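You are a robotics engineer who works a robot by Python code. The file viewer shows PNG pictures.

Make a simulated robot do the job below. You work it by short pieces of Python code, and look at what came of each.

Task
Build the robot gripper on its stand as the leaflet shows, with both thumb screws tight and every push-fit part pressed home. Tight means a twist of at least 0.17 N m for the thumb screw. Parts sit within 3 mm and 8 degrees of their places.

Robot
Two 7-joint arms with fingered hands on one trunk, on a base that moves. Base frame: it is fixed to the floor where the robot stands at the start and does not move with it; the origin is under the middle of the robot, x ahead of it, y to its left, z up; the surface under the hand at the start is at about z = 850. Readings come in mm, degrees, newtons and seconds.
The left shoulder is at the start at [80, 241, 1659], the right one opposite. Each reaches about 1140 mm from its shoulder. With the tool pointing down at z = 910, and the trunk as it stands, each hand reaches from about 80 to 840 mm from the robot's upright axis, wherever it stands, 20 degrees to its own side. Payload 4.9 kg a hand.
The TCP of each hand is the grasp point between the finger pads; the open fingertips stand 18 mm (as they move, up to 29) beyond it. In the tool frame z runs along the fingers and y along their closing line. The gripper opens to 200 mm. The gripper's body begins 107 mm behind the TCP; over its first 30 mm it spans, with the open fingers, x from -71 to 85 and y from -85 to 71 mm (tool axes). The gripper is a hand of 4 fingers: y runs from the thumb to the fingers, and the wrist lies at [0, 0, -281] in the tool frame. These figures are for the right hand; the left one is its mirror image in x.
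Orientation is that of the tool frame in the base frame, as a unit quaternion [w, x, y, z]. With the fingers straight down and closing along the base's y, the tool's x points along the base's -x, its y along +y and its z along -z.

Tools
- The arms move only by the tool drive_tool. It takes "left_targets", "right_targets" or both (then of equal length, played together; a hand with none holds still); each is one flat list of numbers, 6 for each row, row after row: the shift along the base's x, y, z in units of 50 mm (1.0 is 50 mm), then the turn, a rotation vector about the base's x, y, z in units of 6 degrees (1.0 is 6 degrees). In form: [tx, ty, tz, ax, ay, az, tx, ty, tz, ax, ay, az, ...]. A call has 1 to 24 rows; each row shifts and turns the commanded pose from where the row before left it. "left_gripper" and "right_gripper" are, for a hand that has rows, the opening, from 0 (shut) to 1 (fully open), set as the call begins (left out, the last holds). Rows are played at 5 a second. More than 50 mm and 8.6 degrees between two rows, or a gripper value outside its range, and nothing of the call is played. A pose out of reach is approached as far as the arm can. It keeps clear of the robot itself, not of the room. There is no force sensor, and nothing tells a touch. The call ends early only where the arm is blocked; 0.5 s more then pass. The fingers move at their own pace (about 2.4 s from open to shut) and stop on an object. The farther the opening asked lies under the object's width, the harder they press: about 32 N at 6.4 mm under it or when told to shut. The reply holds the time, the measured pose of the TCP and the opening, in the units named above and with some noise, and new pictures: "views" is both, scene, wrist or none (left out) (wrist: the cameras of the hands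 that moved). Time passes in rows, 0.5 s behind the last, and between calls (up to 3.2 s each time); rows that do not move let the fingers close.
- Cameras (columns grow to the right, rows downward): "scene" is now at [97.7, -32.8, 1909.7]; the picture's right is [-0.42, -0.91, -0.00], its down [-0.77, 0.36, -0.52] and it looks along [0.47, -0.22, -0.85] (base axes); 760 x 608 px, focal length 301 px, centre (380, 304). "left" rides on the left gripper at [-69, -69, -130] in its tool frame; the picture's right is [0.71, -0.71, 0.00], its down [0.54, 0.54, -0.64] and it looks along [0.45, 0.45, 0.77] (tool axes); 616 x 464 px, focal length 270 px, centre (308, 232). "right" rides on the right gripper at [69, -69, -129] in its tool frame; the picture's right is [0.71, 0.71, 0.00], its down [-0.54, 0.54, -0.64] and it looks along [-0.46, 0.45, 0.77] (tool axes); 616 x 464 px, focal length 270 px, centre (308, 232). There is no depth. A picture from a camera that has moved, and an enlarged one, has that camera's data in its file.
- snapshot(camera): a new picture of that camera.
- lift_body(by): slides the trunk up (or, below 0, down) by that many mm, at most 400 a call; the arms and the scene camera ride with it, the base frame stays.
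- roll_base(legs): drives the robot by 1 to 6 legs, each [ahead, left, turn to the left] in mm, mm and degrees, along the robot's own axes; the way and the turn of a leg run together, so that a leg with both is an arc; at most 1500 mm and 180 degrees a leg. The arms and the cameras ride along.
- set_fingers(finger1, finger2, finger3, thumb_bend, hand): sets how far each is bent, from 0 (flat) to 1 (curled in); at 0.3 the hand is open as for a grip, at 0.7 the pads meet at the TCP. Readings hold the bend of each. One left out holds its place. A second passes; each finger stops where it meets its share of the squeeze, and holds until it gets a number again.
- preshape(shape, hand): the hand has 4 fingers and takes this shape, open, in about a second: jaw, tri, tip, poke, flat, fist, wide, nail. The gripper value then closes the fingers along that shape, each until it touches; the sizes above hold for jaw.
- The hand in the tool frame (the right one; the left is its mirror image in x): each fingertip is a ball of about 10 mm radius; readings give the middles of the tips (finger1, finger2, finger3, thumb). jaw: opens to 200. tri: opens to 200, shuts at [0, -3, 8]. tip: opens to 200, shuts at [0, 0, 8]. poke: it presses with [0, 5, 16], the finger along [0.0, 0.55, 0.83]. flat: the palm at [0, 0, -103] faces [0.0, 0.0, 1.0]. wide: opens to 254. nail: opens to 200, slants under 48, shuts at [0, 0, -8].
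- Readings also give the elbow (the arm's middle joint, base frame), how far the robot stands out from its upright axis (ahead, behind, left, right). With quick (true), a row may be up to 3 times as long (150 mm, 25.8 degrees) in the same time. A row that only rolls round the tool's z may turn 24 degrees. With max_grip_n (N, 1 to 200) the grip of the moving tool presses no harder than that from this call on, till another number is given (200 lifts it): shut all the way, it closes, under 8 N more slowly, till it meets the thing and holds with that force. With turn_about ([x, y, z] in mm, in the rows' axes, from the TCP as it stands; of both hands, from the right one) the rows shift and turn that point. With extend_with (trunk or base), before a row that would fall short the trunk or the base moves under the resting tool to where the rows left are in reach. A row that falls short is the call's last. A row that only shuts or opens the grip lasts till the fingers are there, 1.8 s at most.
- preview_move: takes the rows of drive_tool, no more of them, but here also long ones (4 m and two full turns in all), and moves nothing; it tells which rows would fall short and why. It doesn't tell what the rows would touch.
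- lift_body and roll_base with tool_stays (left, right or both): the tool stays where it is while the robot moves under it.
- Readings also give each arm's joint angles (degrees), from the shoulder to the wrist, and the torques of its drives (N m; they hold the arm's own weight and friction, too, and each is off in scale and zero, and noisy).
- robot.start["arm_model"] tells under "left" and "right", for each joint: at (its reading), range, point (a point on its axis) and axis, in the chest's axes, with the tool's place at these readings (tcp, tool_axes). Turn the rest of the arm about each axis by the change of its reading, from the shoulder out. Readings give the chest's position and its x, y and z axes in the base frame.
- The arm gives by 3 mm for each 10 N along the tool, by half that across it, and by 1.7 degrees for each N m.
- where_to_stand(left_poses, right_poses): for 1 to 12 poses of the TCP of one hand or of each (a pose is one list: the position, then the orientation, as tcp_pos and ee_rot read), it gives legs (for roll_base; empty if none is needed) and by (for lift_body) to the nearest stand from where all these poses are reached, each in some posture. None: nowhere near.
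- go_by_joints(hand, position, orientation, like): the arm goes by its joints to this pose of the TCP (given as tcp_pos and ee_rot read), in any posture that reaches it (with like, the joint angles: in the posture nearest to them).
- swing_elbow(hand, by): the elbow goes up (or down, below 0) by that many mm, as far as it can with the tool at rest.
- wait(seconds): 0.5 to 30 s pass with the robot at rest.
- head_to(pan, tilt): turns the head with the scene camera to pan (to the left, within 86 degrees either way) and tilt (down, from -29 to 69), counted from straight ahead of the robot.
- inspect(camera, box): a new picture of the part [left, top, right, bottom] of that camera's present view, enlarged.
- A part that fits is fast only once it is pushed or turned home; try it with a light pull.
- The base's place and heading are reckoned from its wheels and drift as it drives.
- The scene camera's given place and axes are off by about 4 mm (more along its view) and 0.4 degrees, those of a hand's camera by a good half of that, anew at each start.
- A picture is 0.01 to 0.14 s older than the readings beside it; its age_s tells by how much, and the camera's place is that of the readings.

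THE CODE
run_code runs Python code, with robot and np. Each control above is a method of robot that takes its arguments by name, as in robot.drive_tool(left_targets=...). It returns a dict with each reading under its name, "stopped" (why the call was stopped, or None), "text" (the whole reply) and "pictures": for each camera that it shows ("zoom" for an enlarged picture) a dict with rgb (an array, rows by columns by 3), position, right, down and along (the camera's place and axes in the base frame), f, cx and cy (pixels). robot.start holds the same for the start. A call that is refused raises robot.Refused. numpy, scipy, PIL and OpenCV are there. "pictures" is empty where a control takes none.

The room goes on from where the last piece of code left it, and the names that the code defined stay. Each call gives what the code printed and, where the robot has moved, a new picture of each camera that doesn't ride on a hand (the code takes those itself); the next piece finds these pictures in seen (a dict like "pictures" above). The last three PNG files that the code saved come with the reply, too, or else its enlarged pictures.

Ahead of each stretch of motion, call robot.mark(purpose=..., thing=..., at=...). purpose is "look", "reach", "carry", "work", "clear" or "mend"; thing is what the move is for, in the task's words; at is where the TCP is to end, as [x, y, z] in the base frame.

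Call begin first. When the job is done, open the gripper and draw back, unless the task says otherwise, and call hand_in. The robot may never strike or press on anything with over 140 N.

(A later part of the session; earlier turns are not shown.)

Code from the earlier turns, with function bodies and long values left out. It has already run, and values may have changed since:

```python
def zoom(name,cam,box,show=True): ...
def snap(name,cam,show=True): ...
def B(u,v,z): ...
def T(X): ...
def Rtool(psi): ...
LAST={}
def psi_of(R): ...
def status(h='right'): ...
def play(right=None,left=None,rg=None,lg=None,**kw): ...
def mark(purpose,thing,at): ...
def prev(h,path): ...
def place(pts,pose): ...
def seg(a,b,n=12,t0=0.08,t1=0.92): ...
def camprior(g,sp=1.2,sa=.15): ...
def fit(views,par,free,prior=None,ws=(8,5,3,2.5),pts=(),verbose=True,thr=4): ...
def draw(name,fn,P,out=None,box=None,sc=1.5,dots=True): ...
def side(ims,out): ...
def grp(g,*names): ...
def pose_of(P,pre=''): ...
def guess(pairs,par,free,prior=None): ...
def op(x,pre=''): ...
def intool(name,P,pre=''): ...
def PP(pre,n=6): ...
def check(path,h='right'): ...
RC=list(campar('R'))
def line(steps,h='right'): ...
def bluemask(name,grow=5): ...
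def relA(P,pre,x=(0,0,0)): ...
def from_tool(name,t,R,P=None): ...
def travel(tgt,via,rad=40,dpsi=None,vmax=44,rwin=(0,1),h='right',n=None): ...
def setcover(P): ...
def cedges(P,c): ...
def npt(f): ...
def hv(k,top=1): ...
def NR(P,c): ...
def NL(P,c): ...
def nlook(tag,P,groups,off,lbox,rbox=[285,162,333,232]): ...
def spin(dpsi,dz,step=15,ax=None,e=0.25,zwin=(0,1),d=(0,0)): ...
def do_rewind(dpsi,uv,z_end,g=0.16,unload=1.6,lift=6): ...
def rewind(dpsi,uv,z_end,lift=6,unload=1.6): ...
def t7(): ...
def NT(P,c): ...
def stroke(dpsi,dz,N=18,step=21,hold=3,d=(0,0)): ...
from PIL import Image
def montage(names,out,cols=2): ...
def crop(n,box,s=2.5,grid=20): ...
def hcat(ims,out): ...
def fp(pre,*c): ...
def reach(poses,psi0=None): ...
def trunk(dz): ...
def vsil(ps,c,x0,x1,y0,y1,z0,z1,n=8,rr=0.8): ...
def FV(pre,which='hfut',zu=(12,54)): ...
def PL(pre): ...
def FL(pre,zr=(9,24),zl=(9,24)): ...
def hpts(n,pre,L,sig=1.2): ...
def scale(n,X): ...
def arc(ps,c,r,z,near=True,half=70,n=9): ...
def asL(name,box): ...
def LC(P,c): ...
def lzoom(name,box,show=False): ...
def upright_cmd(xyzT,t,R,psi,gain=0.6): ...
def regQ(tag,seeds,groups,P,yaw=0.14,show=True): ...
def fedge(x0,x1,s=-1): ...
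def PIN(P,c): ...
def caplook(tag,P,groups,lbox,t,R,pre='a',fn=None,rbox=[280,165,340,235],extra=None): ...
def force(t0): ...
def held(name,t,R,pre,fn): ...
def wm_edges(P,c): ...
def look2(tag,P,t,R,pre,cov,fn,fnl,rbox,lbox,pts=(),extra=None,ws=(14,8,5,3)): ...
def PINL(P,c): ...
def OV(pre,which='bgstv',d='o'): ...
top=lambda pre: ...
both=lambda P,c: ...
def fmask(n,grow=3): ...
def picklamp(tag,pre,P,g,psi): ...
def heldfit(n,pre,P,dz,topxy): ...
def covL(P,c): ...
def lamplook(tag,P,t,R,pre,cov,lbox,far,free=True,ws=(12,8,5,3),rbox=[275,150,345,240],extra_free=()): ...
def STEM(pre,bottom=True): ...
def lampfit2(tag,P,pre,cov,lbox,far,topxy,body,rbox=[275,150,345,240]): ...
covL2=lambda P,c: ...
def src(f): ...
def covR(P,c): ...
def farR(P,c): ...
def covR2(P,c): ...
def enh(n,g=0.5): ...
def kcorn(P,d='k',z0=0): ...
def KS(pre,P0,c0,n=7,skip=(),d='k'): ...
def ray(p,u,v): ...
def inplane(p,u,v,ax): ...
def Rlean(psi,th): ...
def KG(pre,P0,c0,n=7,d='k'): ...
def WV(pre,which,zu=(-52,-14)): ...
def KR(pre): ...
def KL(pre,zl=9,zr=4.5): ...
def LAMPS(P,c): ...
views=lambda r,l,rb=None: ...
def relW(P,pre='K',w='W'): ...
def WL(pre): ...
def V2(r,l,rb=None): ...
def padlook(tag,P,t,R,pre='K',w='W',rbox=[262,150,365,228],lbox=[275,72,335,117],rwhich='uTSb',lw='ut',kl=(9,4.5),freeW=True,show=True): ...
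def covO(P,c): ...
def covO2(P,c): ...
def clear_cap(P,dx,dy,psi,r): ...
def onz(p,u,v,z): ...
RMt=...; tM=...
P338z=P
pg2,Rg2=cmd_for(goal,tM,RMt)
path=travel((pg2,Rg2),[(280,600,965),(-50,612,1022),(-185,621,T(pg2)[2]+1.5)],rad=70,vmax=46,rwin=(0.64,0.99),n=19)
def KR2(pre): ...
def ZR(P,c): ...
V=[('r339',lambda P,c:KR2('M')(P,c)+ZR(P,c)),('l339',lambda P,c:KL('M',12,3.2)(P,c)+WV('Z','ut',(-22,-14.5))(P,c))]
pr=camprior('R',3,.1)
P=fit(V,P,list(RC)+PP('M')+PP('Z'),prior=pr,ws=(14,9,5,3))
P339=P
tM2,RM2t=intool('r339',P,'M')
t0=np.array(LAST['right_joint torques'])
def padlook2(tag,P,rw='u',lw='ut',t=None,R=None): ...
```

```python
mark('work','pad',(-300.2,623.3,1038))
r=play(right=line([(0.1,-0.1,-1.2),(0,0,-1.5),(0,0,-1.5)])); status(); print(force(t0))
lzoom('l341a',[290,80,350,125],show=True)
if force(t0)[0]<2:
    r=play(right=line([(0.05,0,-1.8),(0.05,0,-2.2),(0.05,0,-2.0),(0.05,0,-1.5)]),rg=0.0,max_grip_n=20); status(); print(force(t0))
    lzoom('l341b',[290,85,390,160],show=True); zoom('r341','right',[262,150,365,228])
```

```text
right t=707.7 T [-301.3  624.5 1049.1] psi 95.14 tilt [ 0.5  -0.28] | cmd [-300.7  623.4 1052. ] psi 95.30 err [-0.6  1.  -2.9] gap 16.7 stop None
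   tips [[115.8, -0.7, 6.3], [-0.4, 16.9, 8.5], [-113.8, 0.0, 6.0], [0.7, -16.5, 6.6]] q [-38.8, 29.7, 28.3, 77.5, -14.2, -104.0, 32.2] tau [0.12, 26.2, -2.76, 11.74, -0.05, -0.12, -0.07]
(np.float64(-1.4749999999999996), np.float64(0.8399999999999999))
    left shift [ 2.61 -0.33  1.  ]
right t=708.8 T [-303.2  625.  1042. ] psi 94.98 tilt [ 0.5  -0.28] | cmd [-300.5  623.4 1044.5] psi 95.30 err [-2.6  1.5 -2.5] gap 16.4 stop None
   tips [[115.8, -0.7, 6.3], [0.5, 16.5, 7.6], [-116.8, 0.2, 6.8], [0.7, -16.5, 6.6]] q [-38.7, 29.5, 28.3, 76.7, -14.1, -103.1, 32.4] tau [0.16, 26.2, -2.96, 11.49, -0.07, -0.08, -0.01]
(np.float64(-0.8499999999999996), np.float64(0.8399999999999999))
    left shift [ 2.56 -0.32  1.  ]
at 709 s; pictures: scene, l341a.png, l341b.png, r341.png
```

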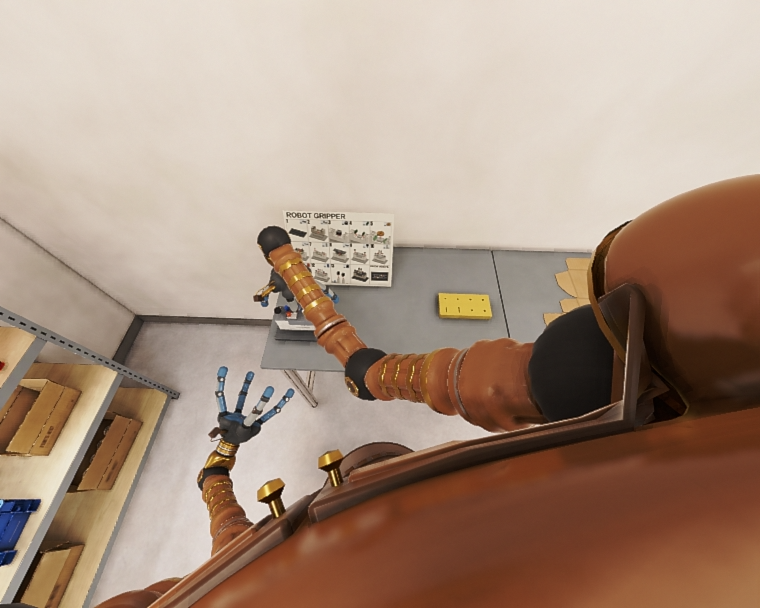

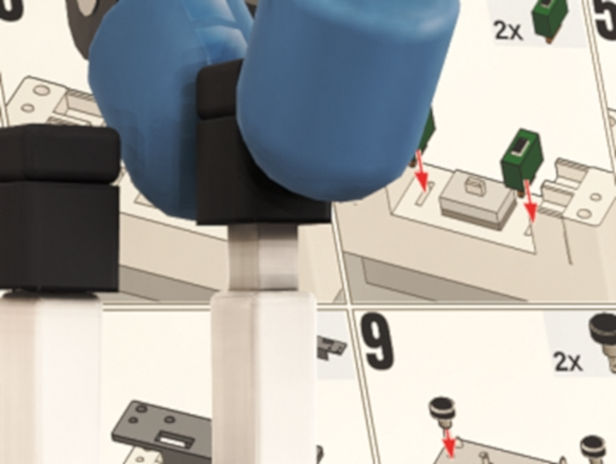

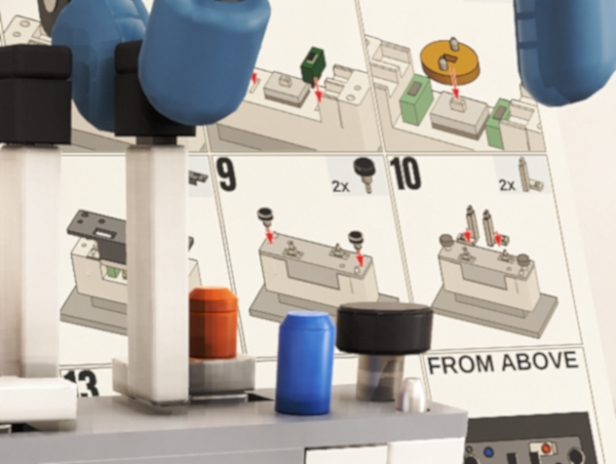

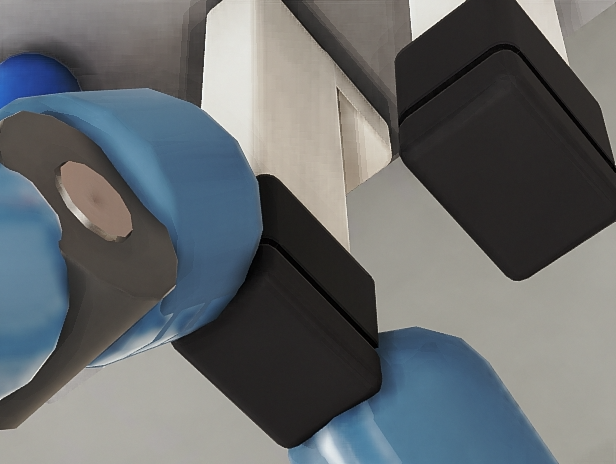

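```python
t0=np.array([0.16,26.4,-2.96,11.35,-0.07,-0.1,0])
r=play(right=line([(0.1,0,-1.5),(0.35,0,-1.5),(0.45,0,-1.4)])); status(); print(force(t0))
lzoom('l342a',[298,92,338,122],show=True)
r=play(right=line([(0.45,-0.1,-1.3),(0.4,-0.1,-1.3),(0.3,-0.1,-1.0)])); status(); print(force(t0))
lzoom('l342b',[298,92,338,122],show=True); lzoom('l342c',[290,85,390,160],show=True)
```

```text
right t=709.6 T [-303.3  623.5 1040. ] psi 95.14 tilt [ 0.4  -0.22] | cmd [-299.6  623.4 1040.1] psi 95.30 err [-3.7  0.1 -0.1] gap 16.4 stop None
   tips [[115.8, -0.7, 6.3], [-0.8, 15.9, 7.2], [-116.8, 0.2, 6.8], [0.7, -16.5, 6.6]] q [-38.7, 29.4, 28.3, 76.5, -14.0, -102.8, 32.4] tau [0.61, 23.49, -2.03, 10.06, -0.38, -0.14, -0.03]
(np.float64(3.224999999999998), np.float64(2.91))
    left shift [1.84 0.24 1.  ]
right t=710.7 T [-302.1  624.7 1037.9] psi 95.14 tilt [ 0.15 -0.21] | cmd [-298.5  623.1 1036.5] psi 95.30 err [-3.7  1.6  1.4] gap 17.0 stop None
   tips [[115.8, -0.7, 6.3], [-0.8, 15.9, 7.2], [-116.8, 0.2, 6.8], [0.7, -16.5, 6.6]] q [-38.7, 29.4, 28.3, 76.4, -13.8, -102.5, 32.4] tau [2.0, 20.38, -0.8, 7.49, -1.0, -0.15, -0.07]
(np.float64(9.649999999999999), np.float64(6.02))
    left shift [ 1.91 -0.16  1.  ]
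    left shift [ 1.93 -0.17  1.  ]
at 711 s; pictures: scene, l342a.png, l342b.png, l342c.png
```

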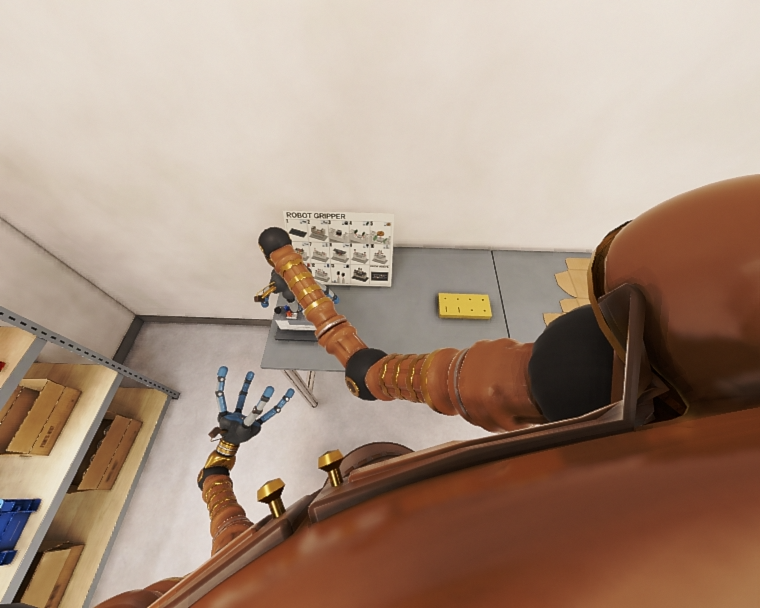

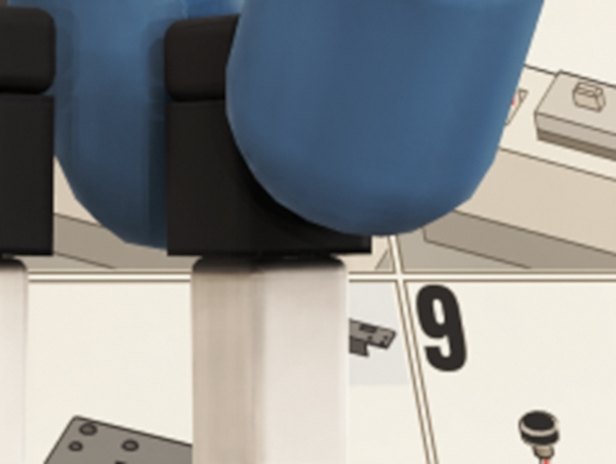

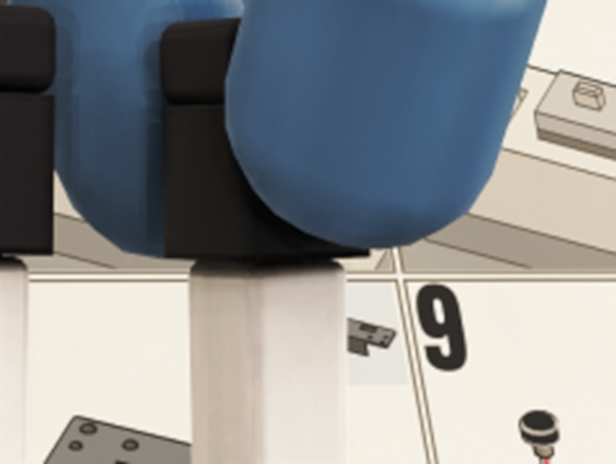

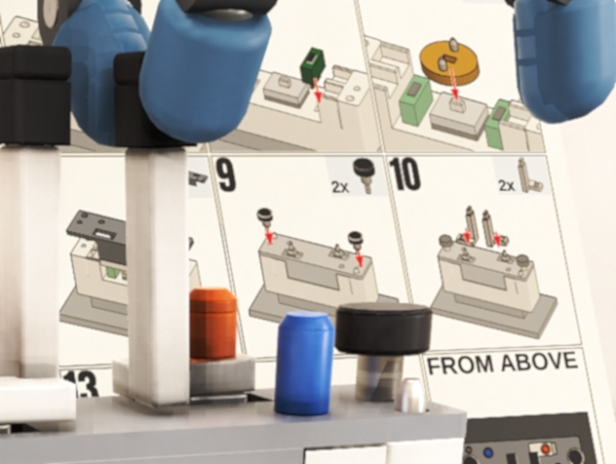

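```python
r=play(right=line([(-0.6,0.1,2.2),(-0.7,0.1,2.2),(-0.5,0.1,2.0),(-0.1,0,1.6)])); status(); print(force(t0))
lzoom('l343b',[298,92,338,122],show=True); lzoom('l343c',[302,128,346,161],show=True)
```

```text
right t=711.8 T [-301.3  624.2 1041.4] psi 94.98 tilt [ 0.4  -0.22] | cmd [-300.4  623.4 1044.5] psi 95.30 err [-0.9  0.8 -3.1] gap 16.2 stop None
   tips [[115.8, -0.7, 6.3], [-1.5, 17.6, 8.8], [-116.8, 0.2, 6.8], [0.7, -16.5, 6.6]] q [-38.6, 29.5, 28.2, 76.7, -14.0, -103.1, 32.4] tau [0.09, 26.75, -3.23, 12.06, -0.11, -0.2, -0.08]
(np.float64(-1.7750000000000021), np.float64(-0.3500000000000014))
    left shift [2.03 0.33 1.  ]
    left shift [2.03 0.33 1.  ]
at 712 s; pictures: scene, l343b.png, l343c.png
```

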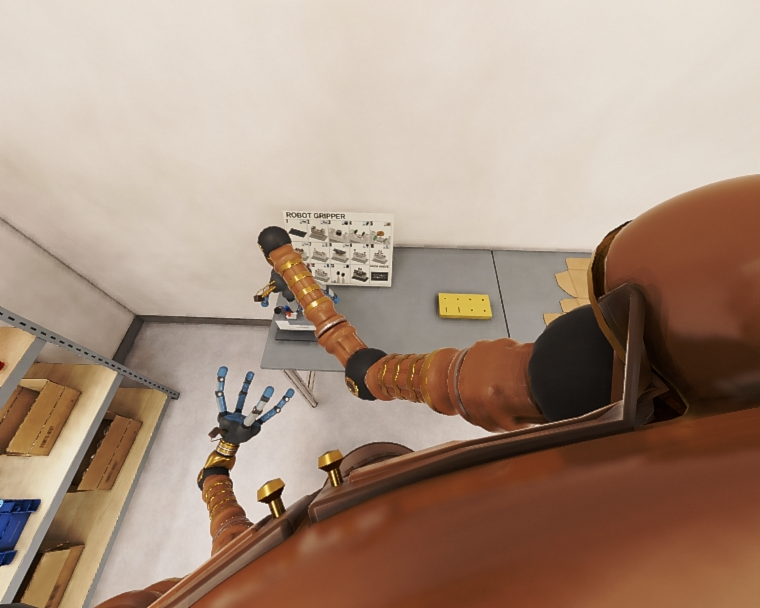

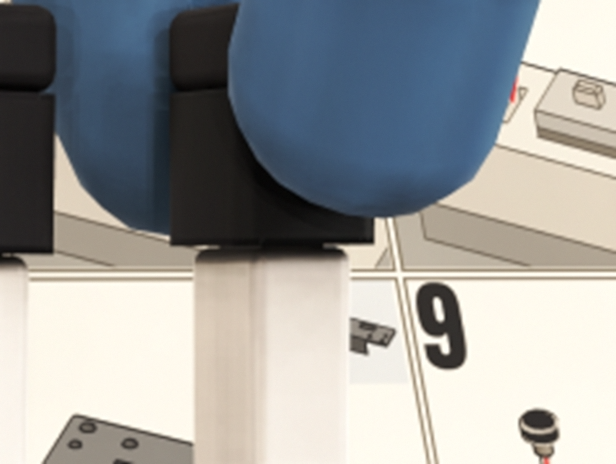

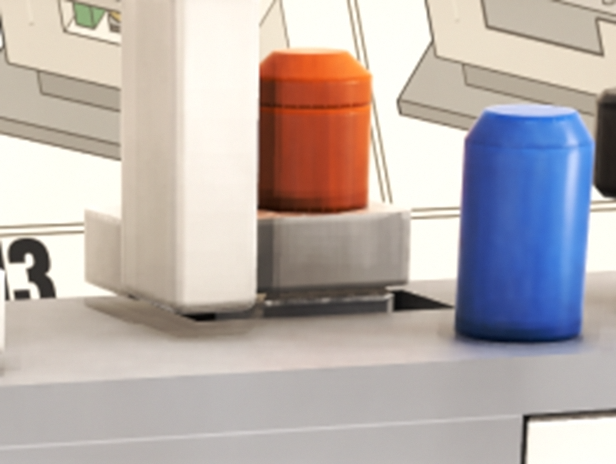

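```python
r=play(right=line([(0,0,0.7),(0,0,0.6)])); status(); print(force(t0))
lzoom('l344b',[298,92,338,122],show=True); lzoom('l344c',[302,128,346,161],show=True)
```

```text
right t=712.7 T [-302.1  623.6 1042.4] psi 94.98 tilt [ 0.4  -0.22] | cmd [-300.4  623.4 1045.8] psi 95.30 err [-1.7  0.2 -3.4] gap 16.1 stop None
   tips [[115.8, -0.7, 6.3], [-1.5, 17.6, 8.8], [-116.8, 0.2, 6.8], [0.7, -16.5, 6.6]] q [-38.7, 29.3, 28.2, 77.0, -13.9, -103.2, 32.4] tau [0.3, 28.78, -3.54, 12.37, -0.1, -0.09, -0.07]
(np.float64(-2.549999999999999), np.float64(-2.3800000000000026))
    left shift [2.55 0.18 1.  ]
    left shift [2.55 0.18 1.  ]
at 713 s; pictures: scene, l344b.png, l344c.png
```

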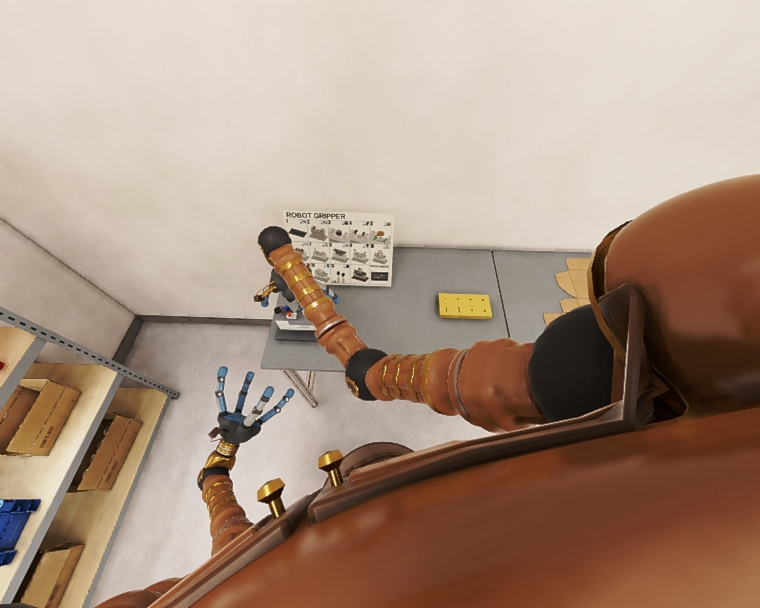

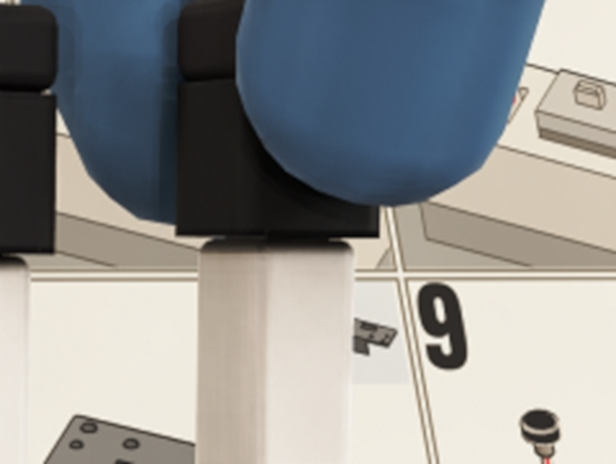

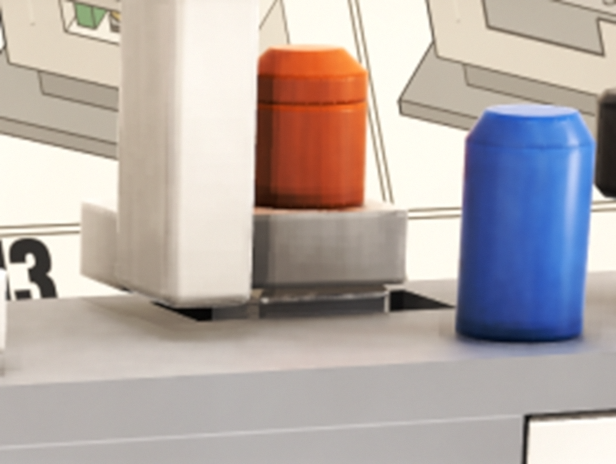

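```python
mark('clear','pad',(-20,530,1020))
r=play(right=line([(0,0,-1.6),(0,0,-1.4)]))
r=play(right=line([(0,0,-0.1),(0,0,0.1),(0,0,0.3),(0,0,5),(0,0,10),(1,0,9),(6,-3,4)]),rg=0.17); status()
lzoom('l345',[240,70,385,180],show=True); snap('r345f','right'); 
tg=(B(-20,530,1020),Rtool(95))
path=travel(tg,[(-240,590,1068)],rad=60,vmax=40); check(path); print([tuple(int(x) for x in T(p).round(0)) for p,R in path]); print(prev('right',path))
```

```text
right t=716.8 T [-293.6  621.6 1066.3] psi 95.14 tilt [ 0.46 -0.12] | cmd [-293.4  620.4 1071.1] psi 95.30 err [-0.2  1.1 -4.8] gap 35.1 stop None
   tips [[145.6, -0.4, -12.7], [-0.4, 27.3, 8.4], [-145.8, 0.2, -13.2], [-0.3, -27.3, 7.9]] q [-39.8, 29.3, 29.4, 81.1, -14.7, -106.8, 31.3] tau [0.53, 25.56, -3.1, 11.4, -0.15, -0.25, -0.06]
    left shift [ 2.41 -0.32  1.  ]
rows 10 q end [ -41.   -7.   36.  116.    4. -110.   29.] min margin [ 64.  59. 111.  31. 150.   3. 141.] max step 5.7 leaf 248.1
[(-283, 615, 1070), (-260, 603, 1068), (-227, 590, 1063), (-193, 578, 1057), (-159, 568, 1050), (-124, 558, 1043), (-90, 549, 1035), (-56, 540, 1028), (-31, 533, 1022), (-20, 530, 1020)]
every row is in reach
at 717 s; pictures: scene, l345.png, r345f.png
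```

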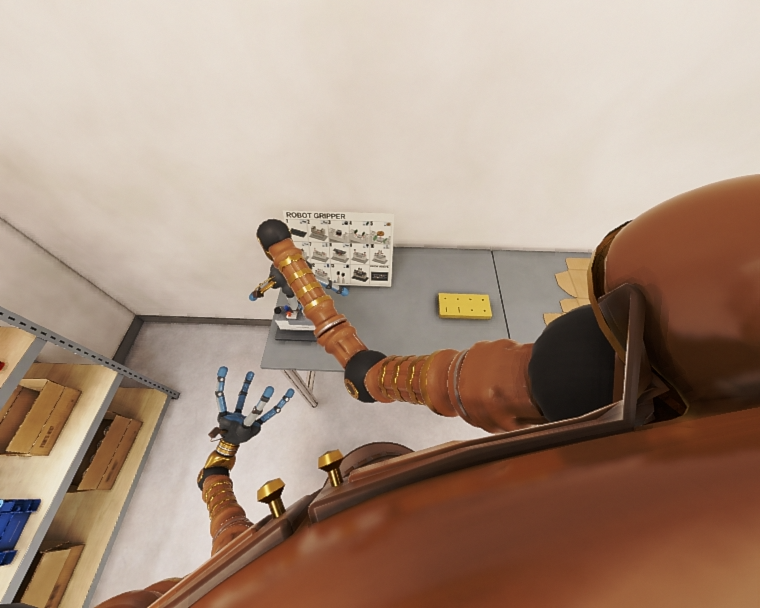

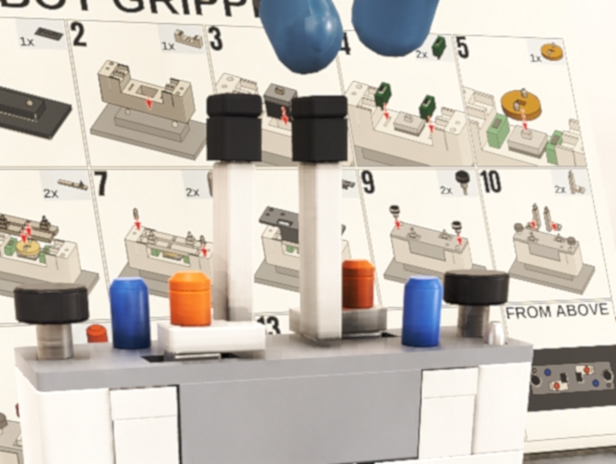

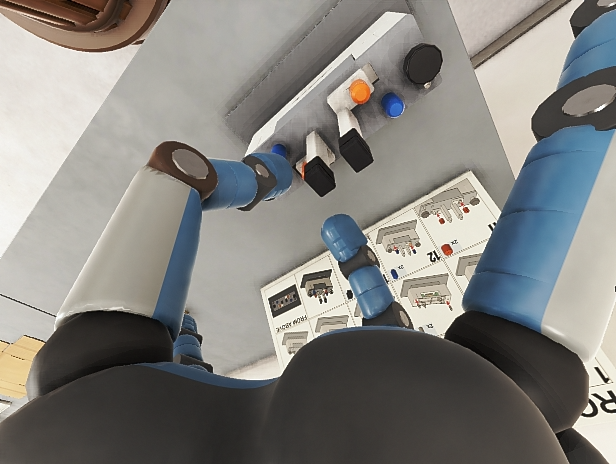

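```python
a=lzoom('l345a',[240,118,312,172]); b=lzoom('l345b',[302,115,374,169]); c=lzoom('l345c',[282,85,342,130])
Image.fromarray(np.hstack([a['rgb'],b['rgb'],c['rgb']])).save('c1.png')
lzoom('l345d',[215,85,425,243],show=True)
zoom('r345','right',[235,10,475,200])
```

```text
left shift [ 2.4  -0.32  1.  ]
    left shift [ 2.41 -0.32  1.  ]
    left shift [ 2.4  -0.32  1.  ]
    left shift [ 2.41 -0.32  1.  ]
at 717 s; pictures: c1.png, l345d.png, r345.png
```

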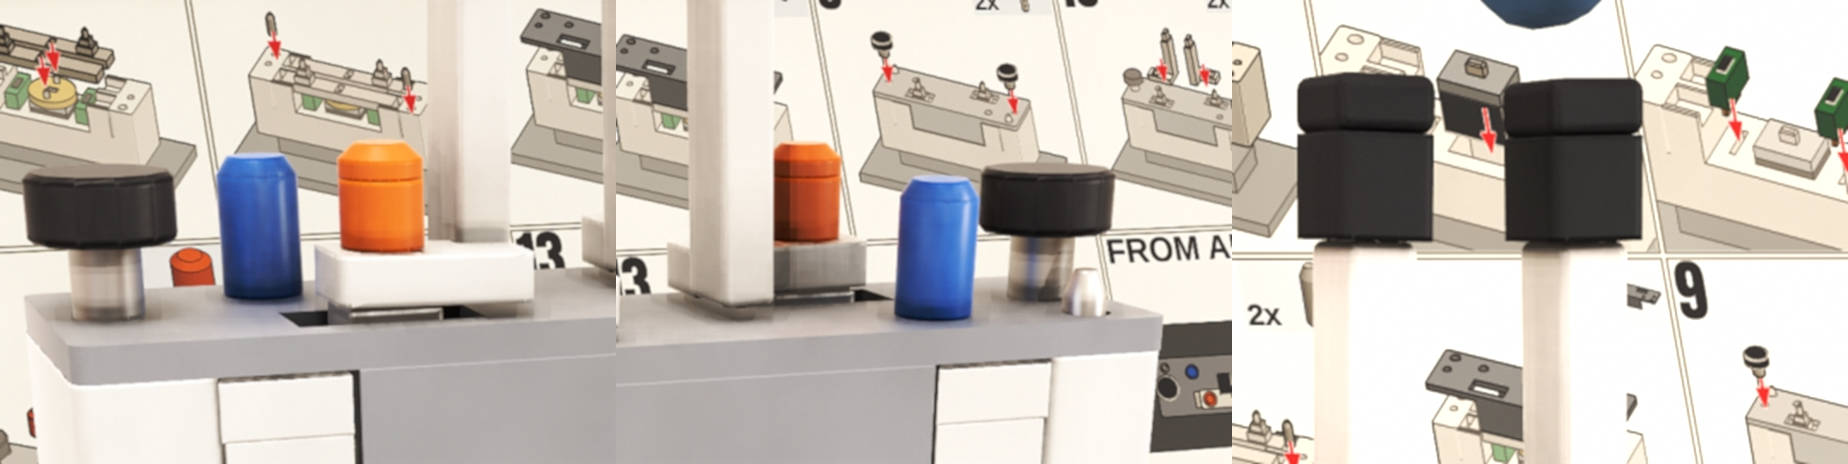

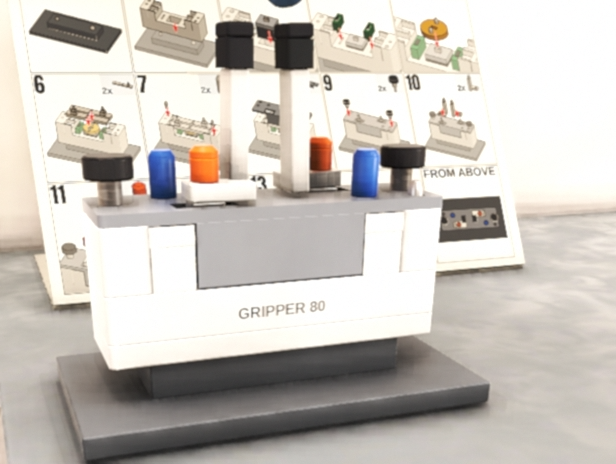

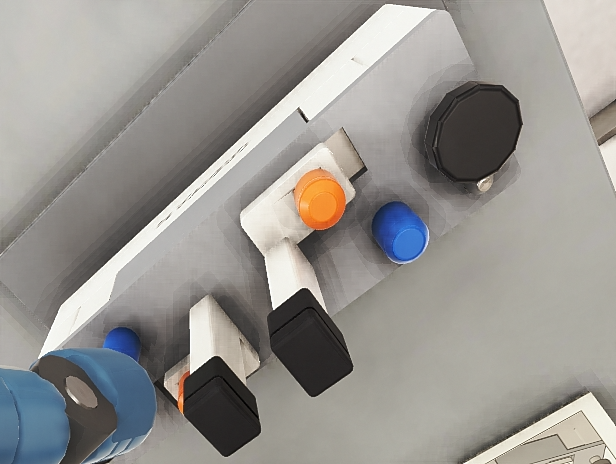

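```python
tg=(B(-20,530,1005),Rtool(95)); mark('clear','gripper',(-20,530,1005))
path=travel(tg,[(-240,592,1066)],rad=60,vmax=38); check(path)
r=play(right=path,rg=1.0,max_grip_n=200); status()
r=robot.wait(seconds=1.0)
lzoom('l346',[215,85,425,243],show=True); zoom('s346','scene',[262,283,352,355]); print(r['text'][:600])
```

```text
rows 10 q end [ -41.   -7.   35.  114.    4. -108.   30.] min margin [ 64.  59. 112.  33. 150.   4. 141.] max step 5.6 leaf 247.7
right t=719.8 T [ -21.4  531.2 1001.7] psi 95.14 tilt [ 0.46 -0.12] | cmd [ -20.  530. 1005.] psi 95.00 err [-1.4  1.2 -3.3] gap 200.0 stop None
   tips [[145.6, -0.4, -12.7], [-0.2, 109.8, 7.4], [-145.8, 0.2, -13.2], [-0.6, -109.7, 8.7]] q [-39.5, -6.9, 33.3, 113.8, 3.7, -108.3, 29.5] tau [-0.2, 8.1, 2.03, 11.59, -0.19, -0.29, 0.01]
    left shift [0.27 0.78 1.  ]
time_s: 720.8
left_tcp_pos: [512.8, 196.5, 960.1]
left_ee_rot: [0.55, 0.011, 0.61, -0.571]
left_finger_gap: 199.8
left_shape: jaw
left_bend: [0.3, 0.3, 0.3, 0.3]
left_fingertips: [[-109.3, -0.1, 7.8], [0.1, 110.1, 8.5], [110.0, -0.7, 8.1], [0.2, -110.3, 7.5]]
left_joint angles: [-1.7, -4.7, 28.0, 52.4, 113.7, -89.3, 1.1]
left_joint torques: [-0.27, 8.75, 0.46, 6.78, 1.22, -1.22, 0.28]
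left_elbow: [79.4, 258.2, 1195.6]
right_tcp_pos: [483.1, -222.1, 1001.7]
right_ee_rot: [0.0, 0.829, 0.559, -0.004]
right_finger_gap: 200.0
right_shape: tip
right_bend: [0.0, 0.3, 0.0, 0.3]
right_fingertips: [[145
at 721 s; pictures: scene, l346.png, s346.png
```

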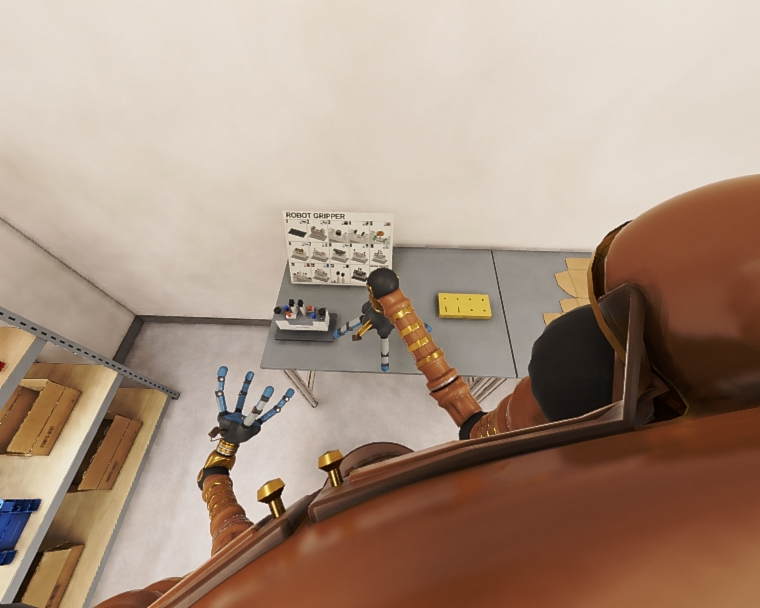

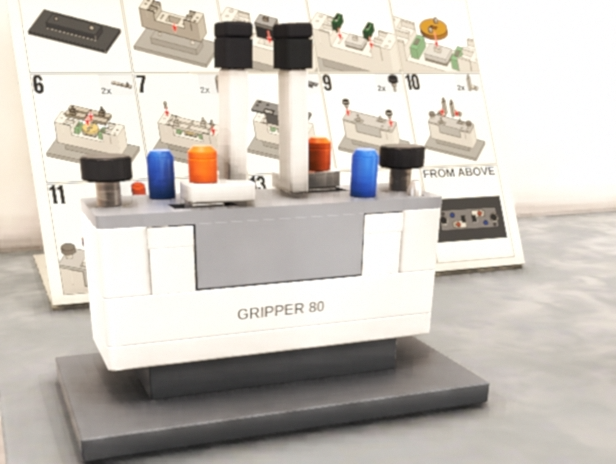

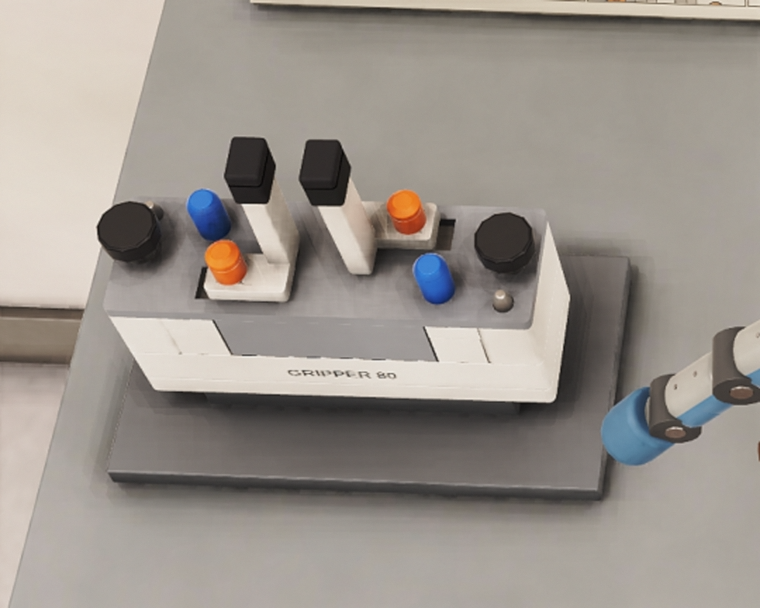

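Request:
hand_in()

```text
Handed in.
```

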